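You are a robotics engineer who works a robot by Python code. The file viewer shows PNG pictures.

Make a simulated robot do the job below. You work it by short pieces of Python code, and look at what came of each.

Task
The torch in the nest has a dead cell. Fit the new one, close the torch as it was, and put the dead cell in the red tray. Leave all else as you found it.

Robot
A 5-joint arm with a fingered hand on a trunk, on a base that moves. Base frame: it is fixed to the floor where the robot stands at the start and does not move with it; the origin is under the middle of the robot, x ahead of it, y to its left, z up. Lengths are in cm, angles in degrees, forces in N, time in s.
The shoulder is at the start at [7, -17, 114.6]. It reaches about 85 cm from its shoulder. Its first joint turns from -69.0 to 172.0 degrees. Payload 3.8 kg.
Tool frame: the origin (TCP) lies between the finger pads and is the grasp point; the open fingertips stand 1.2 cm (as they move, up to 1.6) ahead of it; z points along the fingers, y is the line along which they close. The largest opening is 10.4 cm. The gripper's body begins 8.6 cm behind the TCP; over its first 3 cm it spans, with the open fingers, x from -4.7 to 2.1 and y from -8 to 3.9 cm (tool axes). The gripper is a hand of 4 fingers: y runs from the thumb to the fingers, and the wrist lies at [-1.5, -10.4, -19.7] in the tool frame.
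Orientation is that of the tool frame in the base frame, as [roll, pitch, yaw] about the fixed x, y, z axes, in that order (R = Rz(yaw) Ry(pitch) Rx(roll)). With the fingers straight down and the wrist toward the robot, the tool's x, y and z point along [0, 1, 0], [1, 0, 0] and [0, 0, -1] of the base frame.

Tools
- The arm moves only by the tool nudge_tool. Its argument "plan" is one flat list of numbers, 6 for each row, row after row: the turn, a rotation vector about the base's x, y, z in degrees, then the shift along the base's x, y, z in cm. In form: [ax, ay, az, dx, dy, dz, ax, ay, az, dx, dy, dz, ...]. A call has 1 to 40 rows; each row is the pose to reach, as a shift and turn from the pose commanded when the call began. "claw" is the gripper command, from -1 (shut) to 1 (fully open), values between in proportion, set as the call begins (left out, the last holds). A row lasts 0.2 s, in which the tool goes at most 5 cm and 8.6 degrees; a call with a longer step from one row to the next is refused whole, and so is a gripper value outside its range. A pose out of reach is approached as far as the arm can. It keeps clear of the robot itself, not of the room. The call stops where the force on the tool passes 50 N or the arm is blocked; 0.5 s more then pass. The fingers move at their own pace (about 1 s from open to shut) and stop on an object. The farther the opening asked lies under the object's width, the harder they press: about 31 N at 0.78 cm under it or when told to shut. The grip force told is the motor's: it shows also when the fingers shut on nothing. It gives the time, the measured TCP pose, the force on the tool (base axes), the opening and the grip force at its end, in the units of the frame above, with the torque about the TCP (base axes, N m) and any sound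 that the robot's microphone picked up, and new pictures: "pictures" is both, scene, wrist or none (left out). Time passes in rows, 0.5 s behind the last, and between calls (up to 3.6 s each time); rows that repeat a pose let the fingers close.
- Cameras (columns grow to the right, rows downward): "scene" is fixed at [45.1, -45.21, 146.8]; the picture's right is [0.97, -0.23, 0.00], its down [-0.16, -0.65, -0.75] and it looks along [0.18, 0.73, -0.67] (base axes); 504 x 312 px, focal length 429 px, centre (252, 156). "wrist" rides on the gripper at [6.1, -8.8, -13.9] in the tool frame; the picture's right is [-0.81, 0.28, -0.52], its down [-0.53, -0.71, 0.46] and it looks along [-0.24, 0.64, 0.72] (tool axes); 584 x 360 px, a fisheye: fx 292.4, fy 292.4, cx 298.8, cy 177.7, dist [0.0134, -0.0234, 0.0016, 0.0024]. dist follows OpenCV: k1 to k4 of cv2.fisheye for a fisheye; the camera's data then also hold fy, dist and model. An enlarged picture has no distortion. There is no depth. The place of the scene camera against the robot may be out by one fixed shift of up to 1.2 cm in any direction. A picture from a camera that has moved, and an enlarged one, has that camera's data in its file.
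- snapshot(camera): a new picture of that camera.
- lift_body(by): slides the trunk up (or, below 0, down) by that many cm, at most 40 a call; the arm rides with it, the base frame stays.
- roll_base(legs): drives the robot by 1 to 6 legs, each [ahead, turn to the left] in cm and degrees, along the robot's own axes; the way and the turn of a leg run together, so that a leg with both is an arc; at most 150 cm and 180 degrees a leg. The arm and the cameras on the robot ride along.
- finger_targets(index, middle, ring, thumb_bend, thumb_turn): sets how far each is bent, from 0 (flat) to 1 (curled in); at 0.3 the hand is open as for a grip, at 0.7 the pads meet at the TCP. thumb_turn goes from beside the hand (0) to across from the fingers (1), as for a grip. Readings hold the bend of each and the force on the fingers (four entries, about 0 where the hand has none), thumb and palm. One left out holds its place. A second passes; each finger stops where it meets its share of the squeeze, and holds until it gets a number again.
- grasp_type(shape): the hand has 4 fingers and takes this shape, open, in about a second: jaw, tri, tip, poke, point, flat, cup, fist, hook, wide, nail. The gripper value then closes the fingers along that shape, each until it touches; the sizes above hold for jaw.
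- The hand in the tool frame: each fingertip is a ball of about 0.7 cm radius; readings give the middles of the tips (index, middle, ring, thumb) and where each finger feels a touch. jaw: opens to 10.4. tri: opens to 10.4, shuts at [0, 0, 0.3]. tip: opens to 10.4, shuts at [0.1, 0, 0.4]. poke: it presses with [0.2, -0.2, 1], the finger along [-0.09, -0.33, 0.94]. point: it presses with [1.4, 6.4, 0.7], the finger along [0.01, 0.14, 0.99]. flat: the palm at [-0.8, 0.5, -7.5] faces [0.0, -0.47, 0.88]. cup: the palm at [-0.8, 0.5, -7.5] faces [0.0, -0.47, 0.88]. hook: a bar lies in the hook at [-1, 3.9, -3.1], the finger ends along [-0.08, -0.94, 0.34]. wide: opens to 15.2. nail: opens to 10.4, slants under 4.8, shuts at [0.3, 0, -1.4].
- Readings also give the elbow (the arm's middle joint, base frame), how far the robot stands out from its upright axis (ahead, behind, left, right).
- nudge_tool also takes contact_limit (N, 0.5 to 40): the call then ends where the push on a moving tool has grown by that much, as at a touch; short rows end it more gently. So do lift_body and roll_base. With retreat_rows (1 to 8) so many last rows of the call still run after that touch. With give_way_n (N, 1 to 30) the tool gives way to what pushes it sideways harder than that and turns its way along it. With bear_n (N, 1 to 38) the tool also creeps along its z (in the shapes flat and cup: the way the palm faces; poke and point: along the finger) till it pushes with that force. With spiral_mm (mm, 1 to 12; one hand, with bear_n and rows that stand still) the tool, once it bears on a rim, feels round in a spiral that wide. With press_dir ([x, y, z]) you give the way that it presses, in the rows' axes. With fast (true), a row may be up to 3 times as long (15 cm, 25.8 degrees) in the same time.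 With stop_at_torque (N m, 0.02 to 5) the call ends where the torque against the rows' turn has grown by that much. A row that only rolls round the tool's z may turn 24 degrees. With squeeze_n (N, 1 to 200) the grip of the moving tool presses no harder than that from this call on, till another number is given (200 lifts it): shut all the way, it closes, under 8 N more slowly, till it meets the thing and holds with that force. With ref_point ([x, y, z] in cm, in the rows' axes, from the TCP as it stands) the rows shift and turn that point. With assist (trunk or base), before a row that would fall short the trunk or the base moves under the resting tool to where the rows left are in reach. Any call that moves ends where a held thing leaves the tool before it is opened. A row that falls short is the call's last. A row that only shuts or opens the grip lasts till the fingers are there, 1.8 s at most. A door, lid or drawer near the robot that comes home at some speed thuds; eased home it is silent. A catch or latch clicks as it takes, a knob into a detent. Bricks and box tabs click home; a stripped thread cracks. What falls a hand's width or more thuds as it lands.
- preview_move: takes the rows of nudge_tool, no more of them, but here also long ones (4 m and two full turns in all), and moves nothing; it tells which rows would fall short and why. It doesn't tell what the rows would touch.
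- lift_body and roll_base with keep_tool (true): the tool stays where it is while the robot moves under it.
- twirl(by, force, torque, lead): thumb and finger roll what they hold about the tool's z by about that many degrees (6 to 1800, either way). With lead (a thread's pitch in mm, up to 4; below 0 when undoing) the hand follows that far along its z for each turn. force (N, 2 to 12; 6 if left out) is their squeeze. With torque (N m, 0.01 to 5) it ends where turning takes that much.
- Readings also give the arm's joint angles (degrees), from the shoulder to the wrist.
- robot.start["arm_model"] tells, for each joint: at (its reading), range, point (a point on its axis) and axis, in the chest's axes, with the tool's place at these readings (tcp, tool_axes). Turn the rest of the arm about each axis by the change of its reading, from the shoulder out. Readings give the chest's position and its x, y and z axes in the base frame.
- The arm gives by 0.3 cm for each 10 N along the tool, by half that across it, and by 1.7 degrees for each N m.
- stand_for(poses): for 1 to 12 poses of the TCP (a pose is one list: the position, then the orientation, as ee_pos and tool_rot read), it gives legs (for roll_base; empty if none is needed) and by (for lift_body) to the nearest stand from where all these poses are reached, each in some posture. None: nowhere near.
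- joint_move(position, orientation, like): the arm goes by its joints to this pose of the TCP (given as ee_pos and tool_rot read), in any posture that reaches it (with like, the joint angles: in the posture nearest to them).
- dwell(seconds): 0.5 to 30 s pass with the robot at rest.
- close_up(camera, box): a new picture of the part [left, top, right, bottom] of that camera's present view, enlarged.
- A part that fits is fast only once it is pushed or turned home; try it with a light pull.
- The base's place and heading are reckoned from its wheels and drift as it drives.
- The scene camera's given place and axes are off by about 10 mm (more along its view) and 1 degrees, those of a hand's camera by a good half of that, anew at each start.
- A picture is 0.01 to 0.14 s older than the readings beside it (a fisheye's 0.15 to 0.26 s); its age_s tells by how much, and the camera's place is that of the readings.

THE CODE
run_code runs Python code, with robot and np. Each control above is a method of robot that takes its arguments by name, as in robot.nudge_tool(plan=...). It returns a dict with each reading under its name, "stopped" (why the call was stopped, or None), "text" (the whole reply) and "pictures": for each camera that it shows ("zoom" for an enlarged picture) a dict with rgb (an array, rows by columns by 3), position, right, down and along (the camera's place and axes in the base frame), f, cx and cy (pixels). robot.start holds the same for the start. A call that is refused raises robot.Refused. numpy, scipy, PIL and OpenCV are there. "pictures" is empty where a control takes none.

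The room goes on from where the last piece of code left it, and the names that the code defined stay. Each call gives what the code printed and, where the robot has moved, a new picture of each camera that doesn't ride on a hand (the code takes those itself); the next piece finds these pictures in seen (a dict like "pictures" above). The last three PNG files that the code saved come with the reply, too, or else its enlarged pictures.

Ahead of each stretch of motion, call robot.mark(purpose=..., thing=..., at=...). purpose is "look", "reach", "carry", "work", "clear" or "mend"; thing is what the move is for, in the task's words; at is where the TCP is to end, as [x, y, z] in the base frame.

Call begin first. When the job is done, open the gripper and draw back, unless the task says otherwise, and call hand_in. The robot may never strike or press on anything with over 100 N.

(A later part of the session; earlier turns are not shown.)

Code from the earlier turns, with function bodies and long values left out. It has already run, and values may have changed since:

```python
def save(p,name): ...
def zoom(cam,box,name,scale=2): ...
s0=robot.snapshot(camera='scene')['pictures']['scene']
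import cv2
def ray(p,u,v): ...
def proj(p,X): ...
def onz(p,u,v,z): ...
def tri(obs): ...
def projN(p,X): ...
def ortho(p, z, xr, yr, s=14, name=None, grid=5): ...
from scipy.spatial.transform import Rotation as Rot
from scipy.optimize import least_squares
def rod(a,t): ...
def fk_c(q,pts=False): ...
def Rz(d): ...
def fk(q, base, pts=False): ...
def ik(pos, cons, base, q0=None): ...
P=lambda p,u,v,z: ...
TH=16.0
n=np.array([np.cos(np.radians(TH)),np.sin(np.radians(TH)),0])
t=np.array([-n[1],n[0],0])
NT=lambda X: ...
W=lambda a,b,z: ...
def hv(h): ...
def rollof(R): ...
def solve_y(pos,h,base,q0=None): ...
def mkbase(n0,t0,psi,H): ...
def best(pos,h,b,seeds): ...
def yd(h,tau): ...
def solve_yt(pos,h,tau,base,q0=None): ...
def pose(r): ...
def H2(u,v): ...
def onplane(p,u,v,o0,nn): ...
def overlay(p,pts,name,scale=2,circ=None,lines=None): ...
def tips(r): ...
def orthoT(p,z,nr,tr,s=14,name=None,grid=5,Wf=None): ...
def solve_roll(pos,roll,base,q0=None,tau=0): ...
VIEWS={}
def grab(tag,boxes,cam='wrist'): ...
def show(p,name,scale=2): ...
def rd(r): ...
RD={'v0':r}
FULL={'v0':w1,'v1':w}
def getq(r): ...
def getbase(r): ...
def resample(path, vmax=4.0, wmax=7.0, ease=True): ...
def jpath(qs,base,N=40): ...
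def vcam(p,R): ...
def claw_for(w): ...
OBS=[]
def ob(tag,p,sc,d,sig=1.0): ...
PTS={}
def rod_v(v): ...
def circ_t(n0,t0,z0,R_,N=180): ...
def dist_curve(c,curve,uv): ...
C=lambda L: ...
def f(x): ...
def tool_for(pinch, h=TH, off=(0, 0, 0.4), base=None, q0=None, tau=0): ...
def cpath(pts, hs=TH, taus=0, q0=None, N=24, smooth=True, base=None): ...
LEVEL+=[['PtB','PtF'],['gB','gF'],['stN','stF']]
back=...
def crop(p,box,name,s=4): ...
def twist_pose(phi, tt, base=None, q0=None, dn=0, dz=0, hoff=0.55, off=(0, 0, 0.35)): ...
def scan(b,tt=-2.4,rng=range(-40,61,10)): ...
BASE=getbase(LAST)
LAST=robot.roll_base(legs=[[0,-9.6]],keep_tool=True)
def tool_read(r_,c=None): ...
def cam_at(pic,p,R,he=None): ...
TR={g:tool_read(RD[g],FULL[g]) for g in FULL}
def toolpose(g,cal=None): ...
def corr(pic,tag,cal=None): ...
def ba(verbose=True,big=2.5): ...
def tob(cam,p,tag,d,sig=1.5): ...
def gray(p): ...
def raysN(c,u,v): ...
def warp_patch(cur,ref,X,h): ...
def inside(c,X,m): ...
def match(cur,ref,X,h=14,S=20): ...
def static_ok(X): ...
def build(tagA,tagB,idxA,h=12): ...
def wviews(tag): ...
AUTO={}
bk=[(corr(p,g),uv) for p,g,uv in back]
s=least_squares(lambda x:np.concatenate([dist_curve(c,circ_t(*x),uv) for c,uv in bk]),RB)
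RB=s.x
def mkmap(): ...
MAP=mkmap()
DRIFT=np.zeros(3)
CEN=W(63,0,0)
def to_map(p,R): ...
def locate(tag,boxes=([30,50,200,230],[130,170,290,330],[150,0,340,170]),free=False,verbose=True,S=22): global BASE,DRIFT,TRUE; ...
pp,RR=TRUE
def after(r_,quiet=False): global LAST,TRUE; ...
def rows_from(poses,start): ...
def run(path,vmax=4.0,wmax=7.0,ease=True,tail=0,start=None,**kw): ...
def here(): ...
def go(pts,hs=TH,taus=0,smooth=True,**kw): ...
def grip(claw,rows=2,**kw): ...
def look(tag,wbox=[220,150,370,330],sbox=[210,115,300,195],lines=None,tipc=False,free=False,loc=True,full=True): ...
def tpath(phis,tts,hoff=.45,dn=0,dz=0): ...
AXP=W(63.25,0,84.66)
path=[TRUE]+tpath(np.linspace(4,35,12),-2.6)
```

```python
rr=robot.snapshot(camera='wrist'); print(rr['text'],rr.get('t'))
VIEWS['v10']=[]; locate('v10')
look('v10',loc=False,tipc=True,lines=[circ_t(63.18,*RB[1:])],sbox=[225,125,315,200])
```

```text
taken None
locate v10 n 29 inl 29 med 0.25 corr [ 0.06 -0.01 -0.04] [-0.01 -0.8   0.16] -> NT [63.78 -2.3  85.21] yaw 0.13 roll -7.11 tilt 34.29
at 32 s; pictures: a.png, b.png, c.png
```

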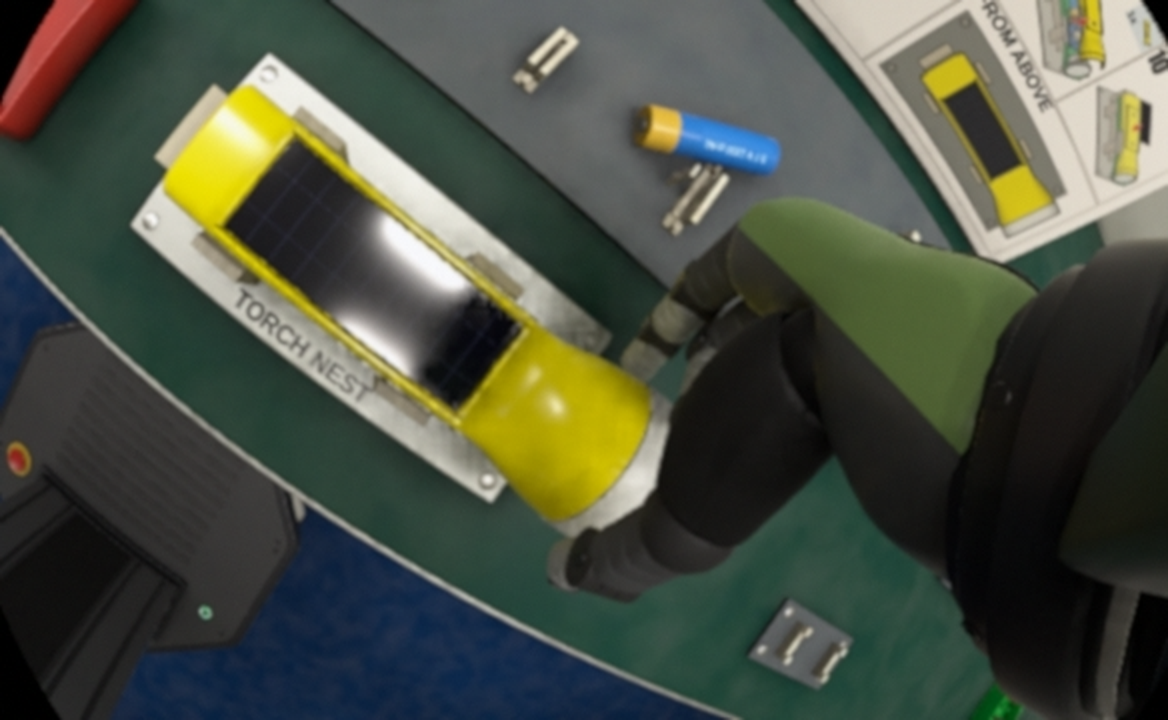

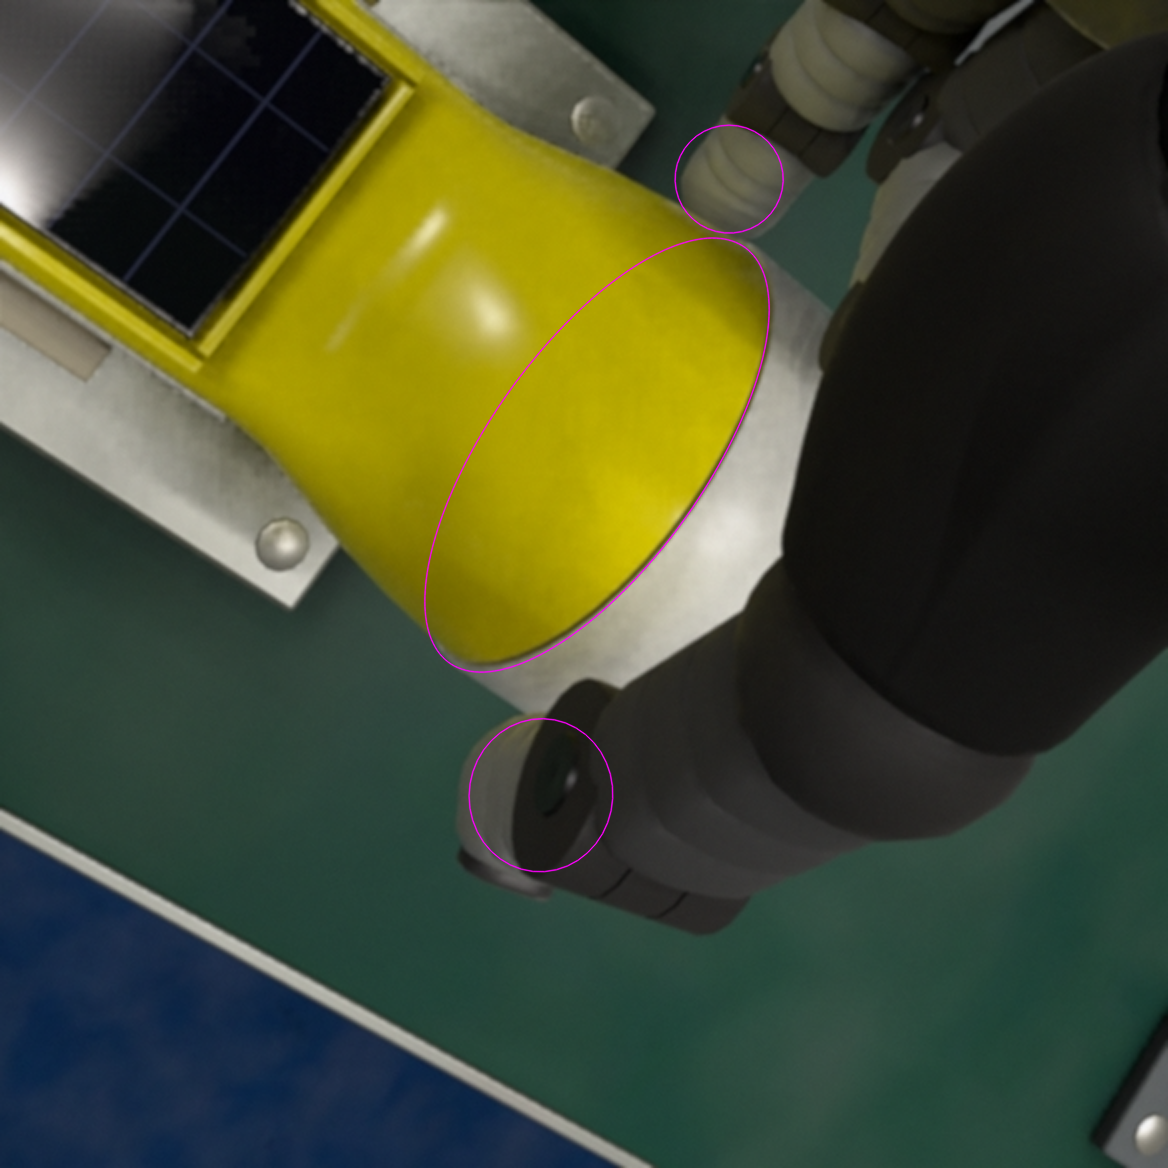

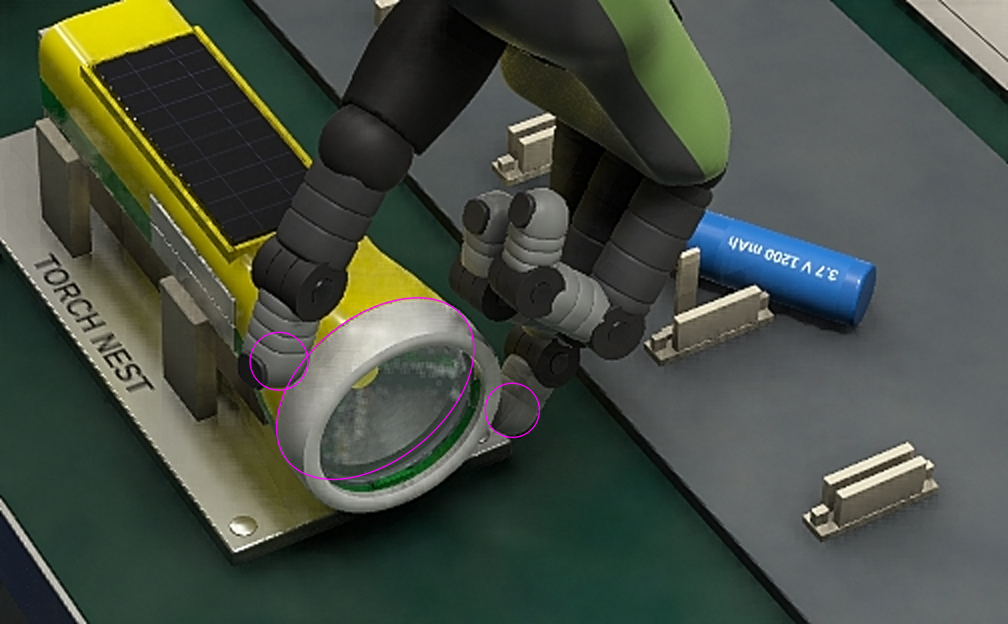

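```python
p,R=TRUE
r=after(robot.nudge_tool(plan=rows_from([(p-0.22*t-0.05*n,R)]*3,TRUE),claw=-1,squeeze_n=22))
locate('v11')
```

```text
t 33.3 stopped: None | map [63.65 -2.69 85.25] yaw -0.1 roll -7.0 tilt 35.1
  F [ 0.29 -0.08  0.3 ] tq [-0.01  0.01  0.01] w 5.23 ff [6.5, 0.0, 0.0, 0.0, 6.3, 0.0] q [ 16.7   7.1  81.2 -95.5  -7.5] H 137.79 tips [-0.02, 3.19, 0.37] [0.05, -3.44, 0.26]
  > mean force: [-0.01, -0.15, 0.02]
  > touch: [[-0.05, 2.82, 0.36], -, -, [0.04, -2.93, 0.42]]
locate v11 n 28 inl 28 med 0.25 corr [ 0.08  0.15 -0.06] [-0.    0.02  0.07] -> NT [63.72 -2.52 85.2 ] yaw -0.03 roll -7.06 tilt 35.07
at 33 s; pictures: scene, 125_zoom.png, 126_zoom.png, 127_zoom.png
```

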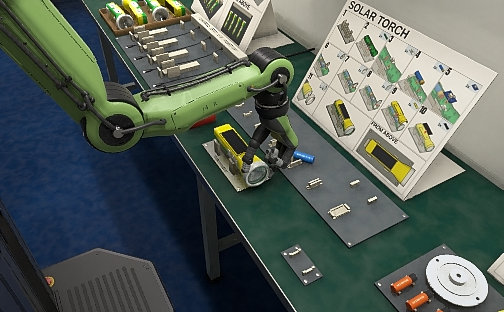

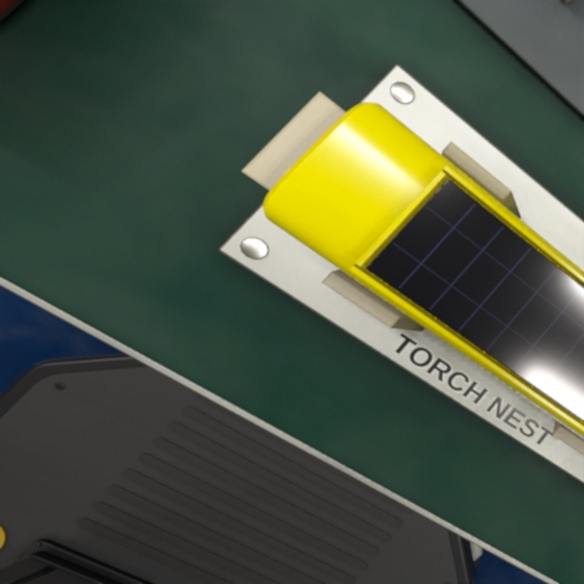

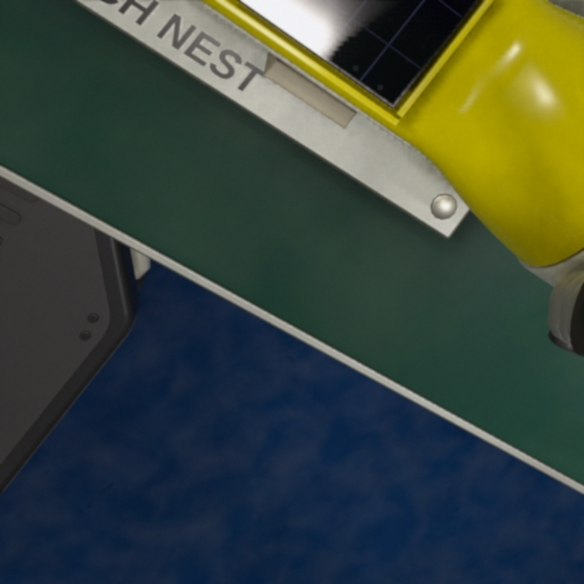

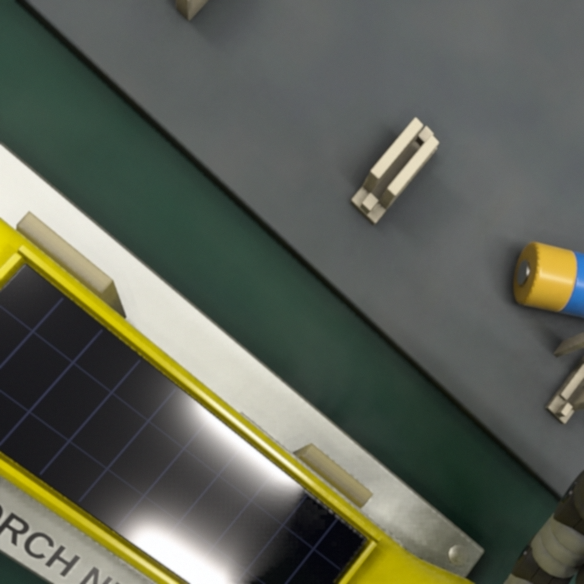

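```python
def twist(phi1,dt=0,wmax=4,pre=0,tail=1,**kw):
    # turn the hand about the torch axis from its present tilt to phi1
    p,R=TRUE; phi0=-np.degrees(np.arcsin(R[2,1]))
    pinch=p+R@np.array([0,0,.35]); rel=rod(t,-np.radians(phi0))@(pinch-AXP)
    N=max(4,int(abs(phi1-phi0)/3)); q=getq(LAST); path=[TRUE]
    for u in np.linspace(0,1,N+1)[1:]:
        phi=phi0+(phi1-phi0)*u; Rr=rod(t,np.radians(phi)); pin=AXP+Rr@rel+u*dt*t; pos=pin.copy()
        for i in range(3):
            q,e=ik(pos,lambda R_:R_[:,1]-Rr@n,BASE,q); pp,RR=fk(q,BASE); pos=pin-RR@np.array([0,0,.35])
        assert e<.05,(phi,e); path.append((pp,RR))
    rows=[TRUE]*pre+resample(path,4,wmax); rows+=[rows[-1]]*tail
    r_=after(robot.nudge_tool(plan=rows_from(rows,TRUE),**kw)); print('  aim',NT(path[-1][0]),'rel',NT(rel)); return r_
robot.mark(purpose='work',thing='front ring of the torch',at=[float(x) for x in TRUE[0]])
r=twist(15,pre=2,wmax=3,stop_at_torque=0.35)
look('v12',lines=[circ_t(63.2,*RB[1:])],sbox=[205,118,295,198])
```

```text
t 35.9 stopped: None | map [63.42 -2.66 85.5 ] yaw 0.1 roll -9.6 tilt 15.2
  F [-0.83 -2.88  3.2 ] tq [0.01 0.09 0.04] w 4.47 ff [20.6, 0.0, 0.0, 0.0, 21.4, 0.0] q [  3.1   8.2  98.6 -79.6  -4. ] H 137.8 tips [-0.03, 3.02, 0.42] [-0.15, -3.4, 0.27]
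  > touch: [[-0.08, 2.73, 0.36], -, -, [-0.03, -2.93, 0.49]]
  aim [63.51 -2.51 85.33] rel [ 0.07 -2.57  0.37]
locate v12 n 24 inl 24 med 0.32 corr [ 0.05  0.17 -0.07] [-0.02  0.04  0.08] -> NT [63.51 -2.45 85.44] yaw 0.16 roll -9.63 tilt 15.22
at 36 s; pictures: scene, a.png, b.png, c.png
```

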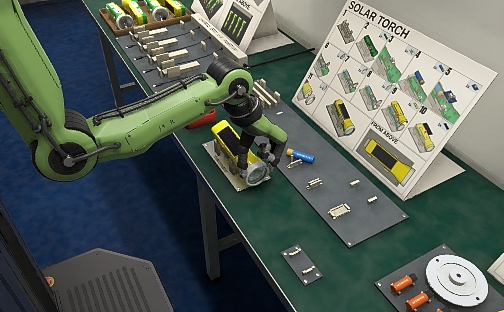

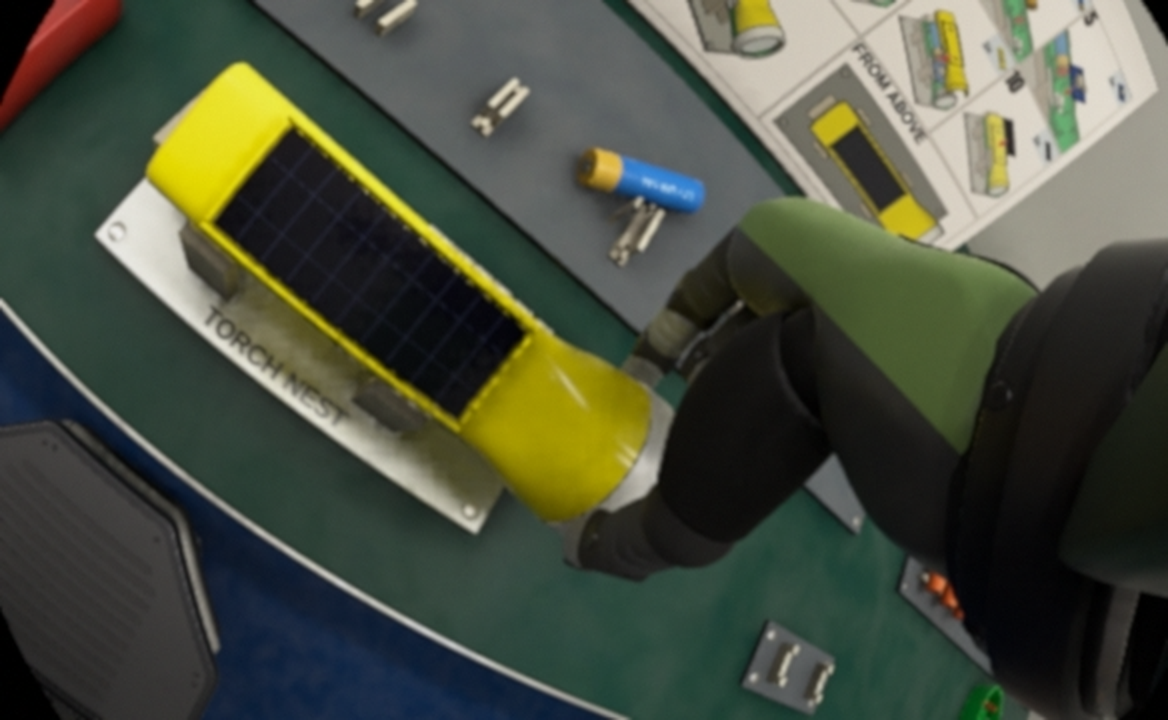

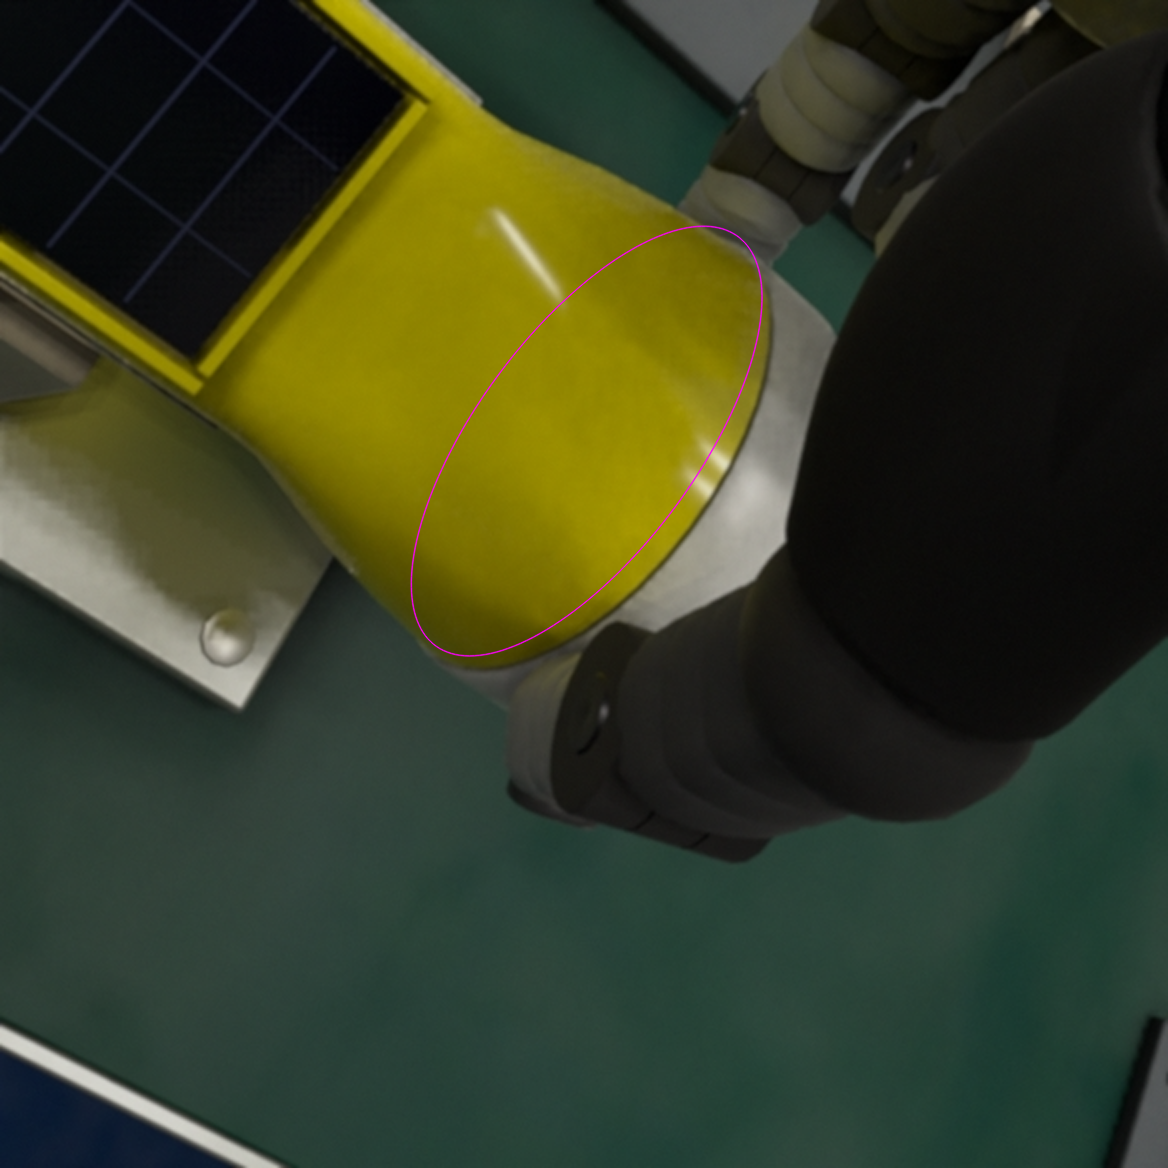

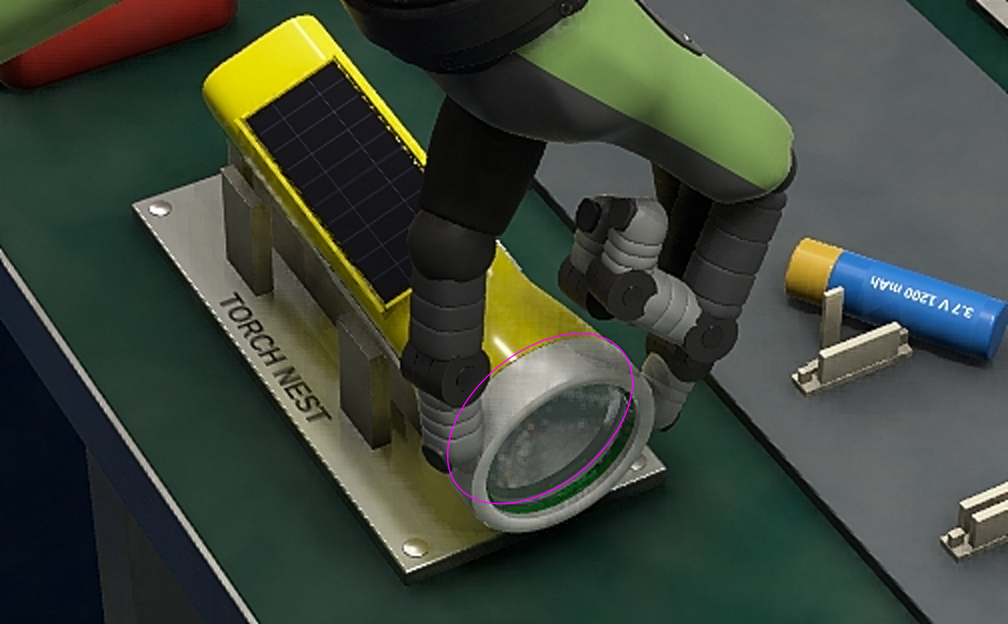

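```python
PANEL={k:PTS[k].copy() for k in ('pBN','pBF','pFF','pFN','gB','gF')}
TC=W(63.3,-2.6,84.66)
def fit_rigid(obs,model,c0=TC,x0=None,sig=None):
    def T(x,X): return c0+rod_v(x[3]*n+x[4]*t+[0,0,x[5]])@(X-c0)+W(*x[:3])
    def f(x):
        o=np.concatenate([(proj(c,T(x,model[k]))-[u,v])/s_ for c,k,u,v,s_ in obs])
        return np.r_[o,x/(np.array([5,5,5,50,50,50.]) if sig is None else np.array(sig))]
    s=least_squares(f,np.zeros(6) if x0 is None else x0,loss='soft_l1'); return s.x,np.abs(s.fun).max()
cw=corr(FULL['v12'],'v12'); cs=corr(VIEWS['v12'][1],'s'); cz=corr(VIEWS['v12'][0],'v12')
o=[(cw,'pBN',*H2(215,222),1),(cw,'pBF',*H2(297,133),1),(cz,'pFF',*H2(406,98),1),(cz,'pFN',*H2(194,360),1),(cs,'pBN',*H2(246,121),1),(cs,'pBF',*H2(333,63),1),(cs,'pFN',*H2(389,303),1)]
print('shift n,t,z ; turn about n,t,z',fit_rigid(o,PANEL))
z=zoom('scene',[205,118,250,165],'a.png')
```

```text
shift n,t,z ; turn about n,t,z (array([ -0.28,  -0.05,  -0.11,   4.82, -19.3 ,  -0.07]), np.float64(2.8960824354473544))
at 36 s; pictures: a.png
```

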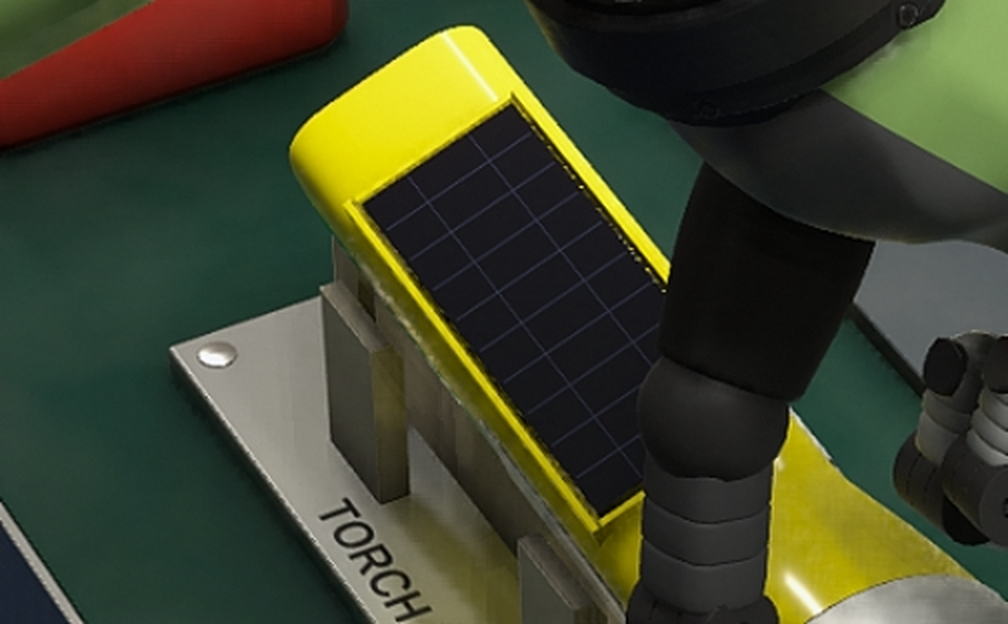

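```python
robot.mark(purpose='mend',thing='torch',at=[float(x) for x in TR['v11'][0]])
r=twist(34.6,wmax=4,tail=2,squeeze_n=7,claw=-1,stop_at_torque=0.3)
look('v13',lines=[circ_t(63.2,*RB[1:])],sbox=[205,118,295,198])
```

```text
t 37.9 stopped: None | map [63.77 -2.68 85.28] yaw -0.3 roll -7.2 tilt 34.1
  F [-0.59 -3.16  0.5 ] tq [ 0.04 -0.02  0.04] w 4.99 ff [7.2, 0.1, 0.0, 0.0, 6.7, 0.1] q [ 16.3   7.1  82.  -94.9  -7.2] H 137.79 tips [-0.1, 3.19, 0.38] [0.01, -3.5, 0.25]
  > mean force: [0.42, -2.14, 0.49]
  > touch: [[-0.1, 2.65, 0.39], -, -, [0.01, -3.02, 0.52]]
  aim [63.75 -2.46 85.32] rel [ 0.04 -2.51  0.48]
locate v13 n 31 inl 29 med 0.31 corr [ 0.05  0.13 -0.08] [-0.02  0.02  0.14] -> NT [63.8  -2.54 85.18] yaw -0.16 roll -7.19 tilt 34.11
at 38 s; pictures: scene, a.png, b.png, c.png
```

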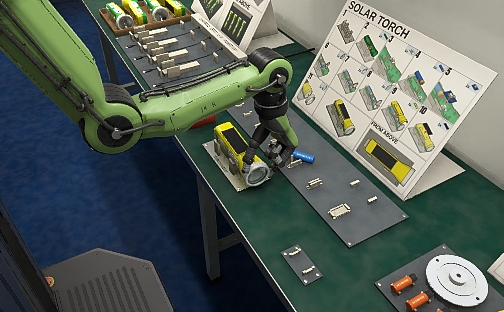

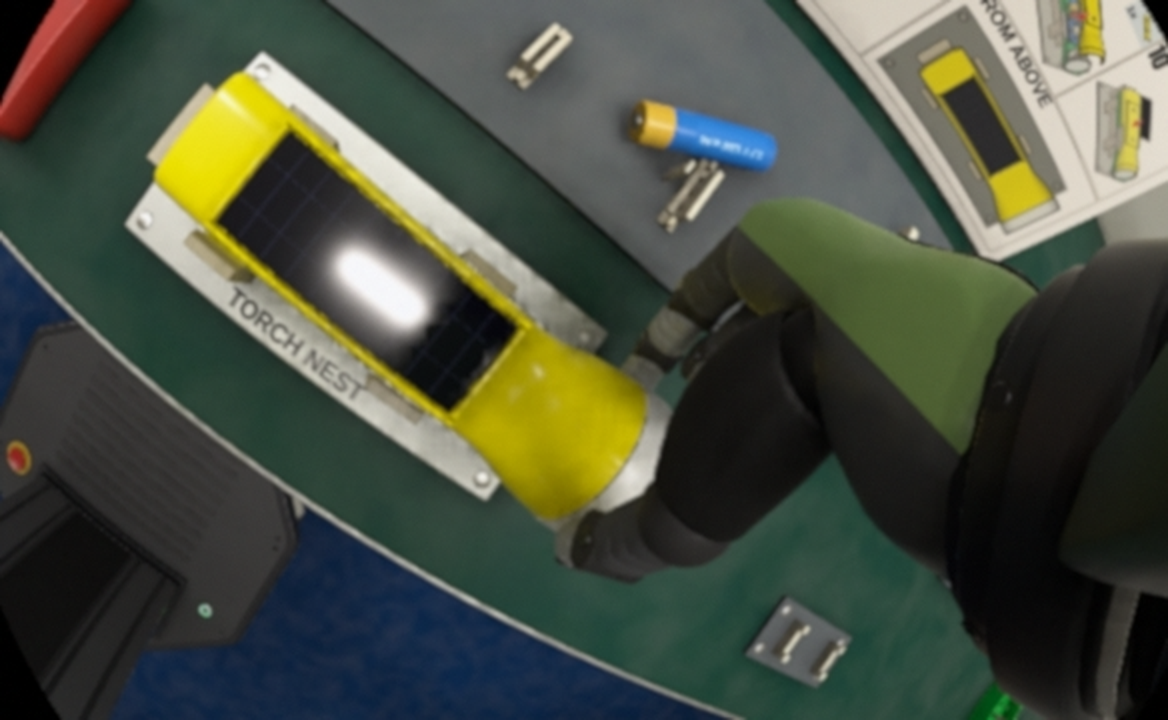

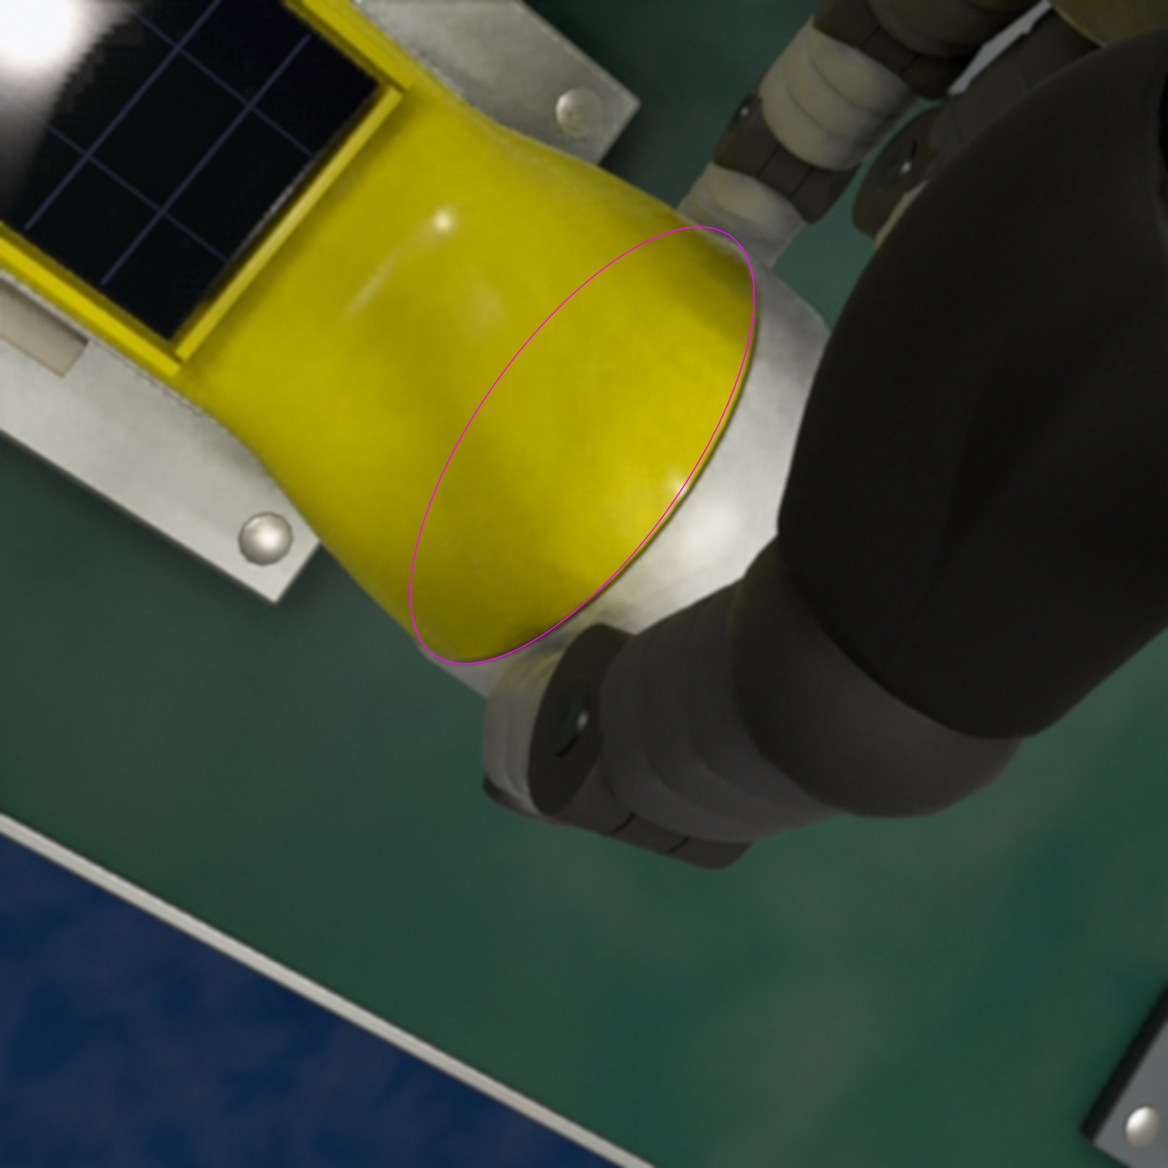

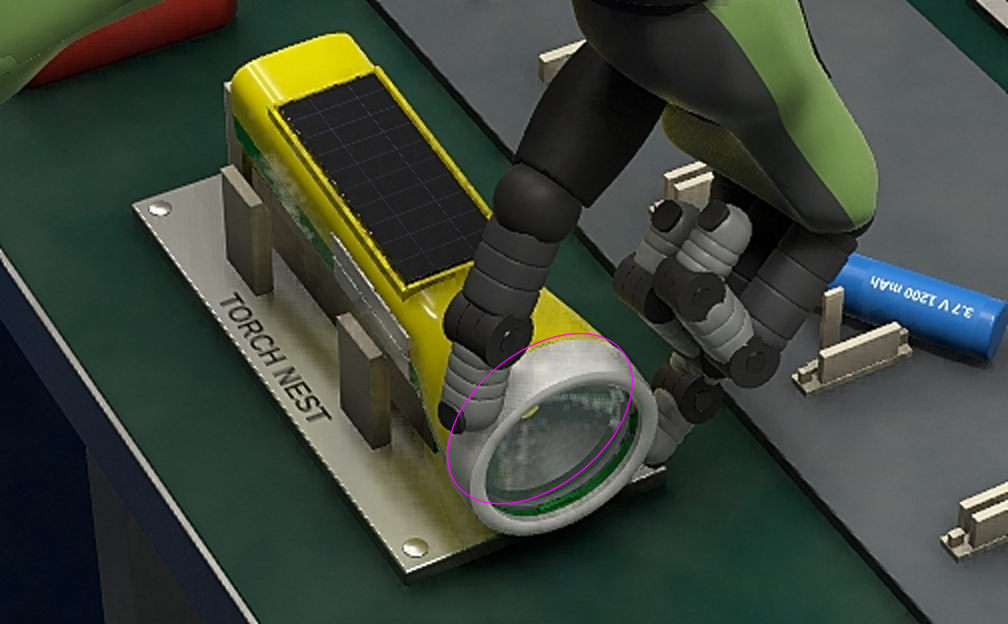

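```python
def shift(d,vmax=.3,tail=1,**kw):
    p,h,ta=here(); return go([p+d],hs=h,taus=ta,vmax=vmax,tail=tail,**kw)
r=shift(-0.22*t-0.08*n,tail=2)
look('v14',lines=[circ_t(63.2,*RB[1:])],sbox=[205,118,295,198],full=False)
```

```text
t 39.2 stopped: None | map [63.63 -2.71 85.32] yaw -0.3 roll -7.4 tilt 34.3
  F [0.11 1.11 0.4 ] tq [ 0.05 -0.01  0.04] w 5.0 ff [6.7, 0.0, 0.0, 0.1, 7.0, 0.0] q [ 16.1   7.2  82.2 -95.   -7.3] H 137.79 tips [0.0, 3.2, 0.4] [0.08, -3.46, 0.28]
  > mean force: [-0.49, 0.02, 1.08]
  > touch: [[-0.05, 2.74, 0.38], -, -, [0.08, -2.93, 0.51]]
  aim [63.72 -2.76 85.18] roll -7.3
locate v14 n 29 inl 29 med 0.26 corr [ 0.05  0.1  -0.04] [-0.    0.02  0.09] -> NT [63.7  -2.61 85.22] yaw -0.18 roll -7.33 tilt 34.24
at 39 s; pictures: scene, b.png, c.png
```

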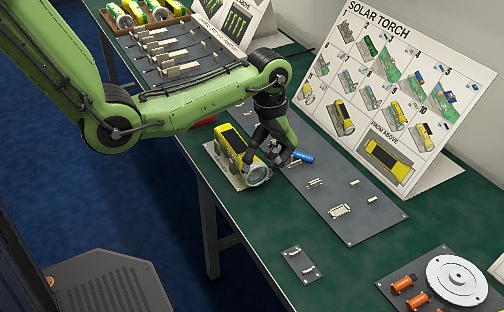

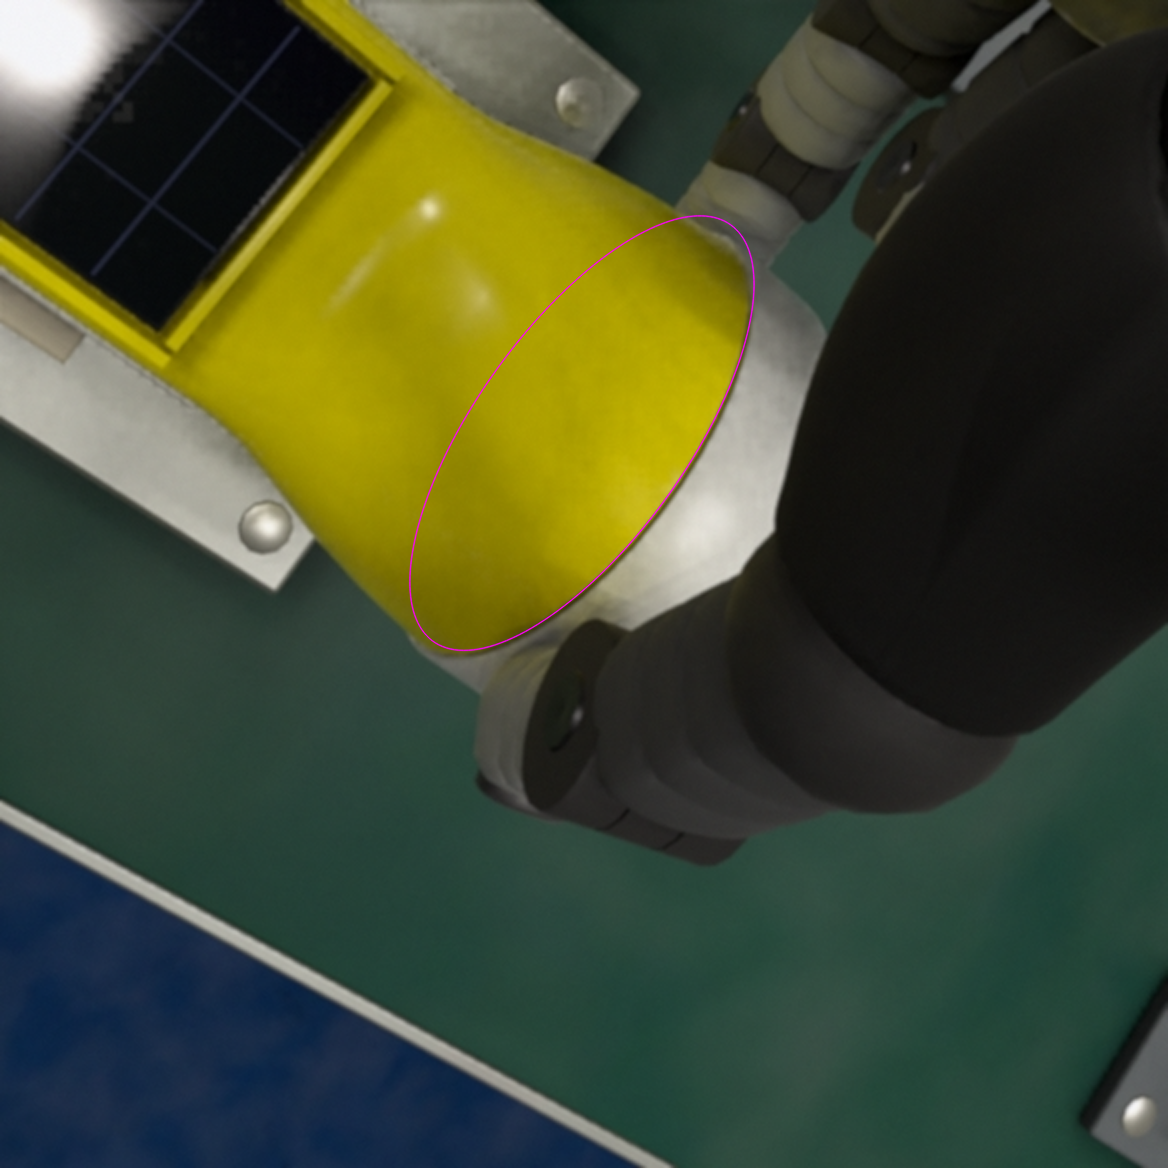

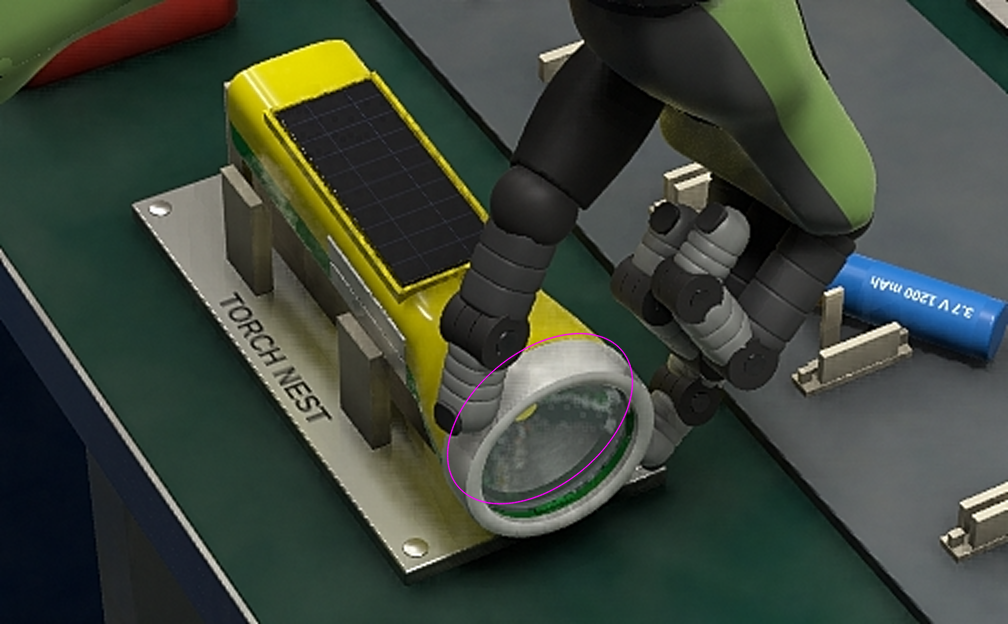

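```python
cs=corr(VIEWS['v14'][1],'s'); cz=corr(VIEWS['v14'][0],'v14')
o=[(cz,'pFF',*H2(368,76),1),(cz,'pFN',*H2(159,330),1),(cs,'pBN',*H2(274,113),1),(cs,'pBF',*H2(367,78),1),(cs,'pFN',*H2(398,287),1)]
print('shift n,t,z ; turn about n,t,z',fit_rigid(o,PANEL))
def panel_lines(x=np.zeros(6)):
    T=lambda X: TC+rod_v(x[3]*n+x[4]*t+[0,0,x[5]])@(X-TC)+W(*x[:3])
    return [[T(PANEL[k]) for k in ('pBN','pBF','pFF','pFN','pBN')]]
overlay(cs,[],'a.png',lines=panel_lines())
overlay(corr(VIEWS['v14'][2],'v14'),[],'b.png',lines=panel_lines())
```

```text
shift n,t,z ; turn about n,t,z (array([-0.24,  0.02, -0.13,  1.66, -3.15, -1.39]), np.float64(2.130752379011625))
at 39 s; pictures: a.png, b.png
```

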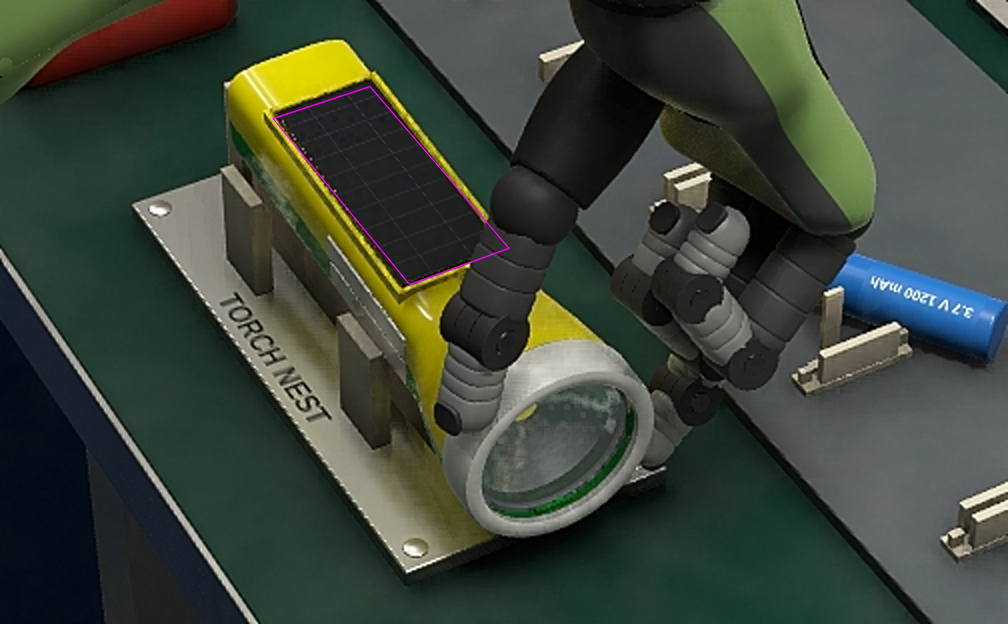

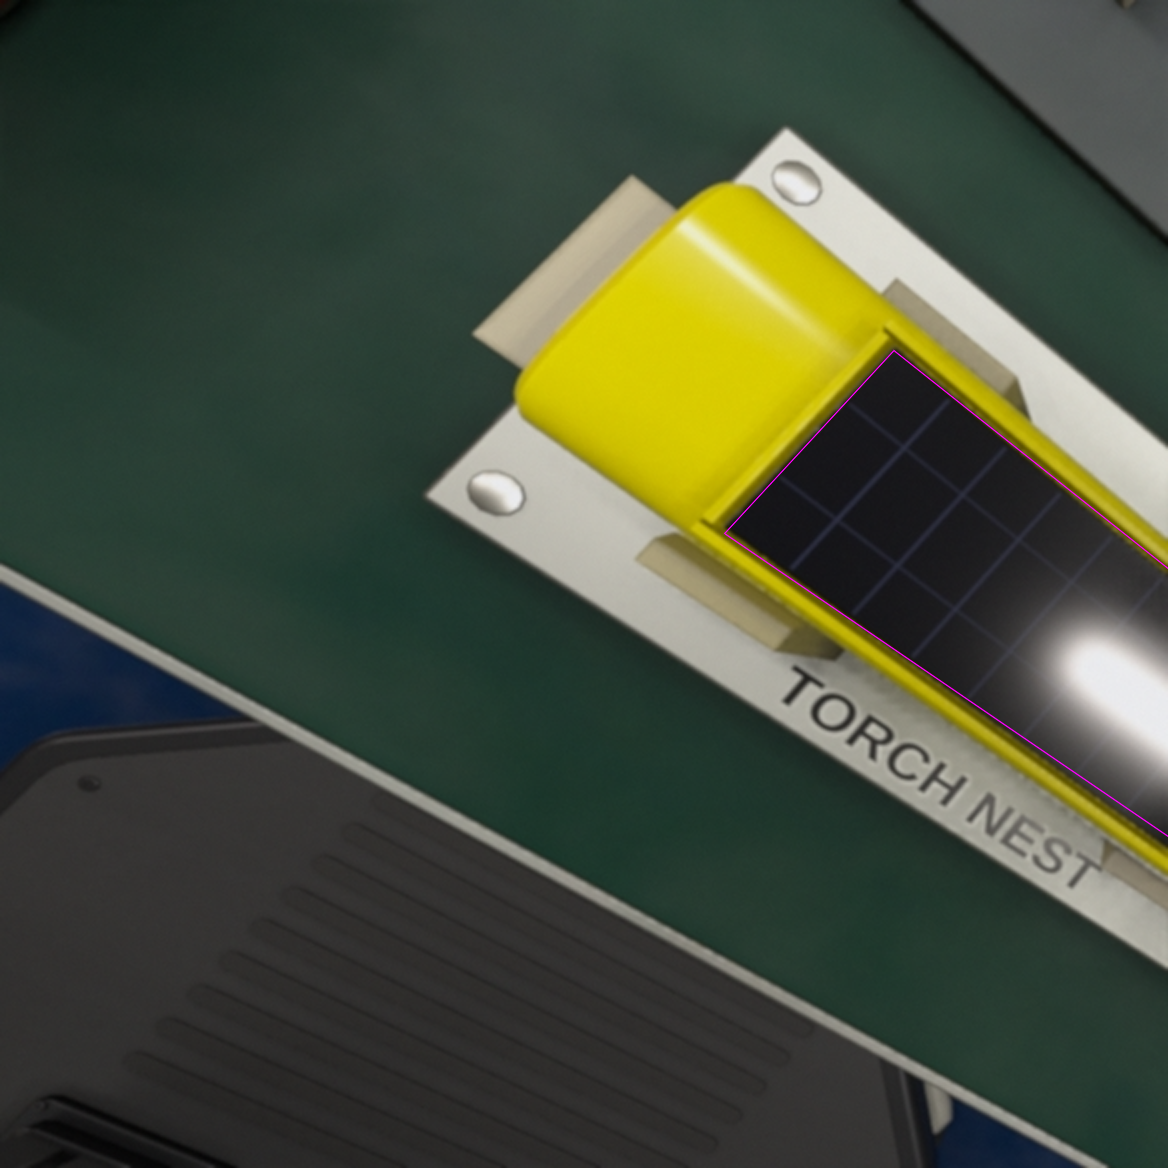

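```python
p,h,ta=here()
r=go([p+[0,0,.12]+.16*n],hs=TH+.3,taus=ta+2.5,vmax=.3,tail=1)
r=grip(-1,squeeze_n=200)
robot.mark(purpose='work',thing='front ring of the torch',at=[float(x) for x in TRUE[0]+.5*t])
r=shift(1.0*t,vmax=.12,contact_limit=16,tail=0)
look('v15',lines=panel_lines(),sbox=[205,118,295,198],full=False)
```

```text
t 40.5 stopped: None | map [63.76 -2.78 85.39] yaw -0.5 roll -6.9 tilt 36.7
  F [-0.96  0.28 -0.6 ] tq [0.   0.01 0.03] w 4.96 ff [7.1, 0.1, 0.0, 0.0, 6.3, 0.0] q [ 18.1   7.2  79.2 -96.6  -7.6] H 137.79 tips [0.0, 3.2, 0.4] [-0.05, -3.5, 0.35]
  > touch: [[-0.02, 2.71, 0.37], -, -, [0.09, -2.82, 0.52]]
  aim [63.86 -2.61 85.34] roll -6.6
t 41.4 stopped: None | map [63.73 -2.77 85.41] yaw -0.4 roll -6.9 tilt 36.7
  F [-1.7  -0.86  0.1 ] tq [0.09 0.05 0.05] w 4.12 ff [28.9, 0.1, 0.0, 0.0, 28.7, 0.0] q [ 18.1   7.2  79.2 -96.6  -7.7] H 137.8 tips [-0.19, 3.09, 0.41] [-0.06, -3.26, 0.27]
  > mean force: [-0.01, -0.24, -0.05]
  > touch: [[-0.18, 2.87, 0.37], -, -, [-0.06, -2.79, 0.47]]
t 43.6 stopped: None | map [63.93 -2.35 85.46] yaw -0.7 roll -6.3 tilt 37.0
  F [  2.42 -10.06   0.6 ] tq [-0.09  0.01 -0.06] w 4.13 ff [29.1, 0.1, 0.0, 0.0, 27.1, 0.1] q [ 18.5   6.7  78.8 -97.   -6.9] H 137.85 tips [-0.12, 3.2, 0.38] [-0.26, -3.14, 0.36]
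  > touch: [[-0.25, 2.79, 0.44], -, -, [-0.31, -2.73, 0.39]]
  aim [63.73 -1.77 85.41] roll -6.0
locate v15 n 27 inl 27 med 0.31 corr [ 0.01  0.16 -0.14] [-0.01  0.03  0.09] -> NT [63.92 -2.2  85.31] yaw -0.53 roll -6.27 tilt 37.07
at 44 s; pictures: scene, b.png, c.png
```

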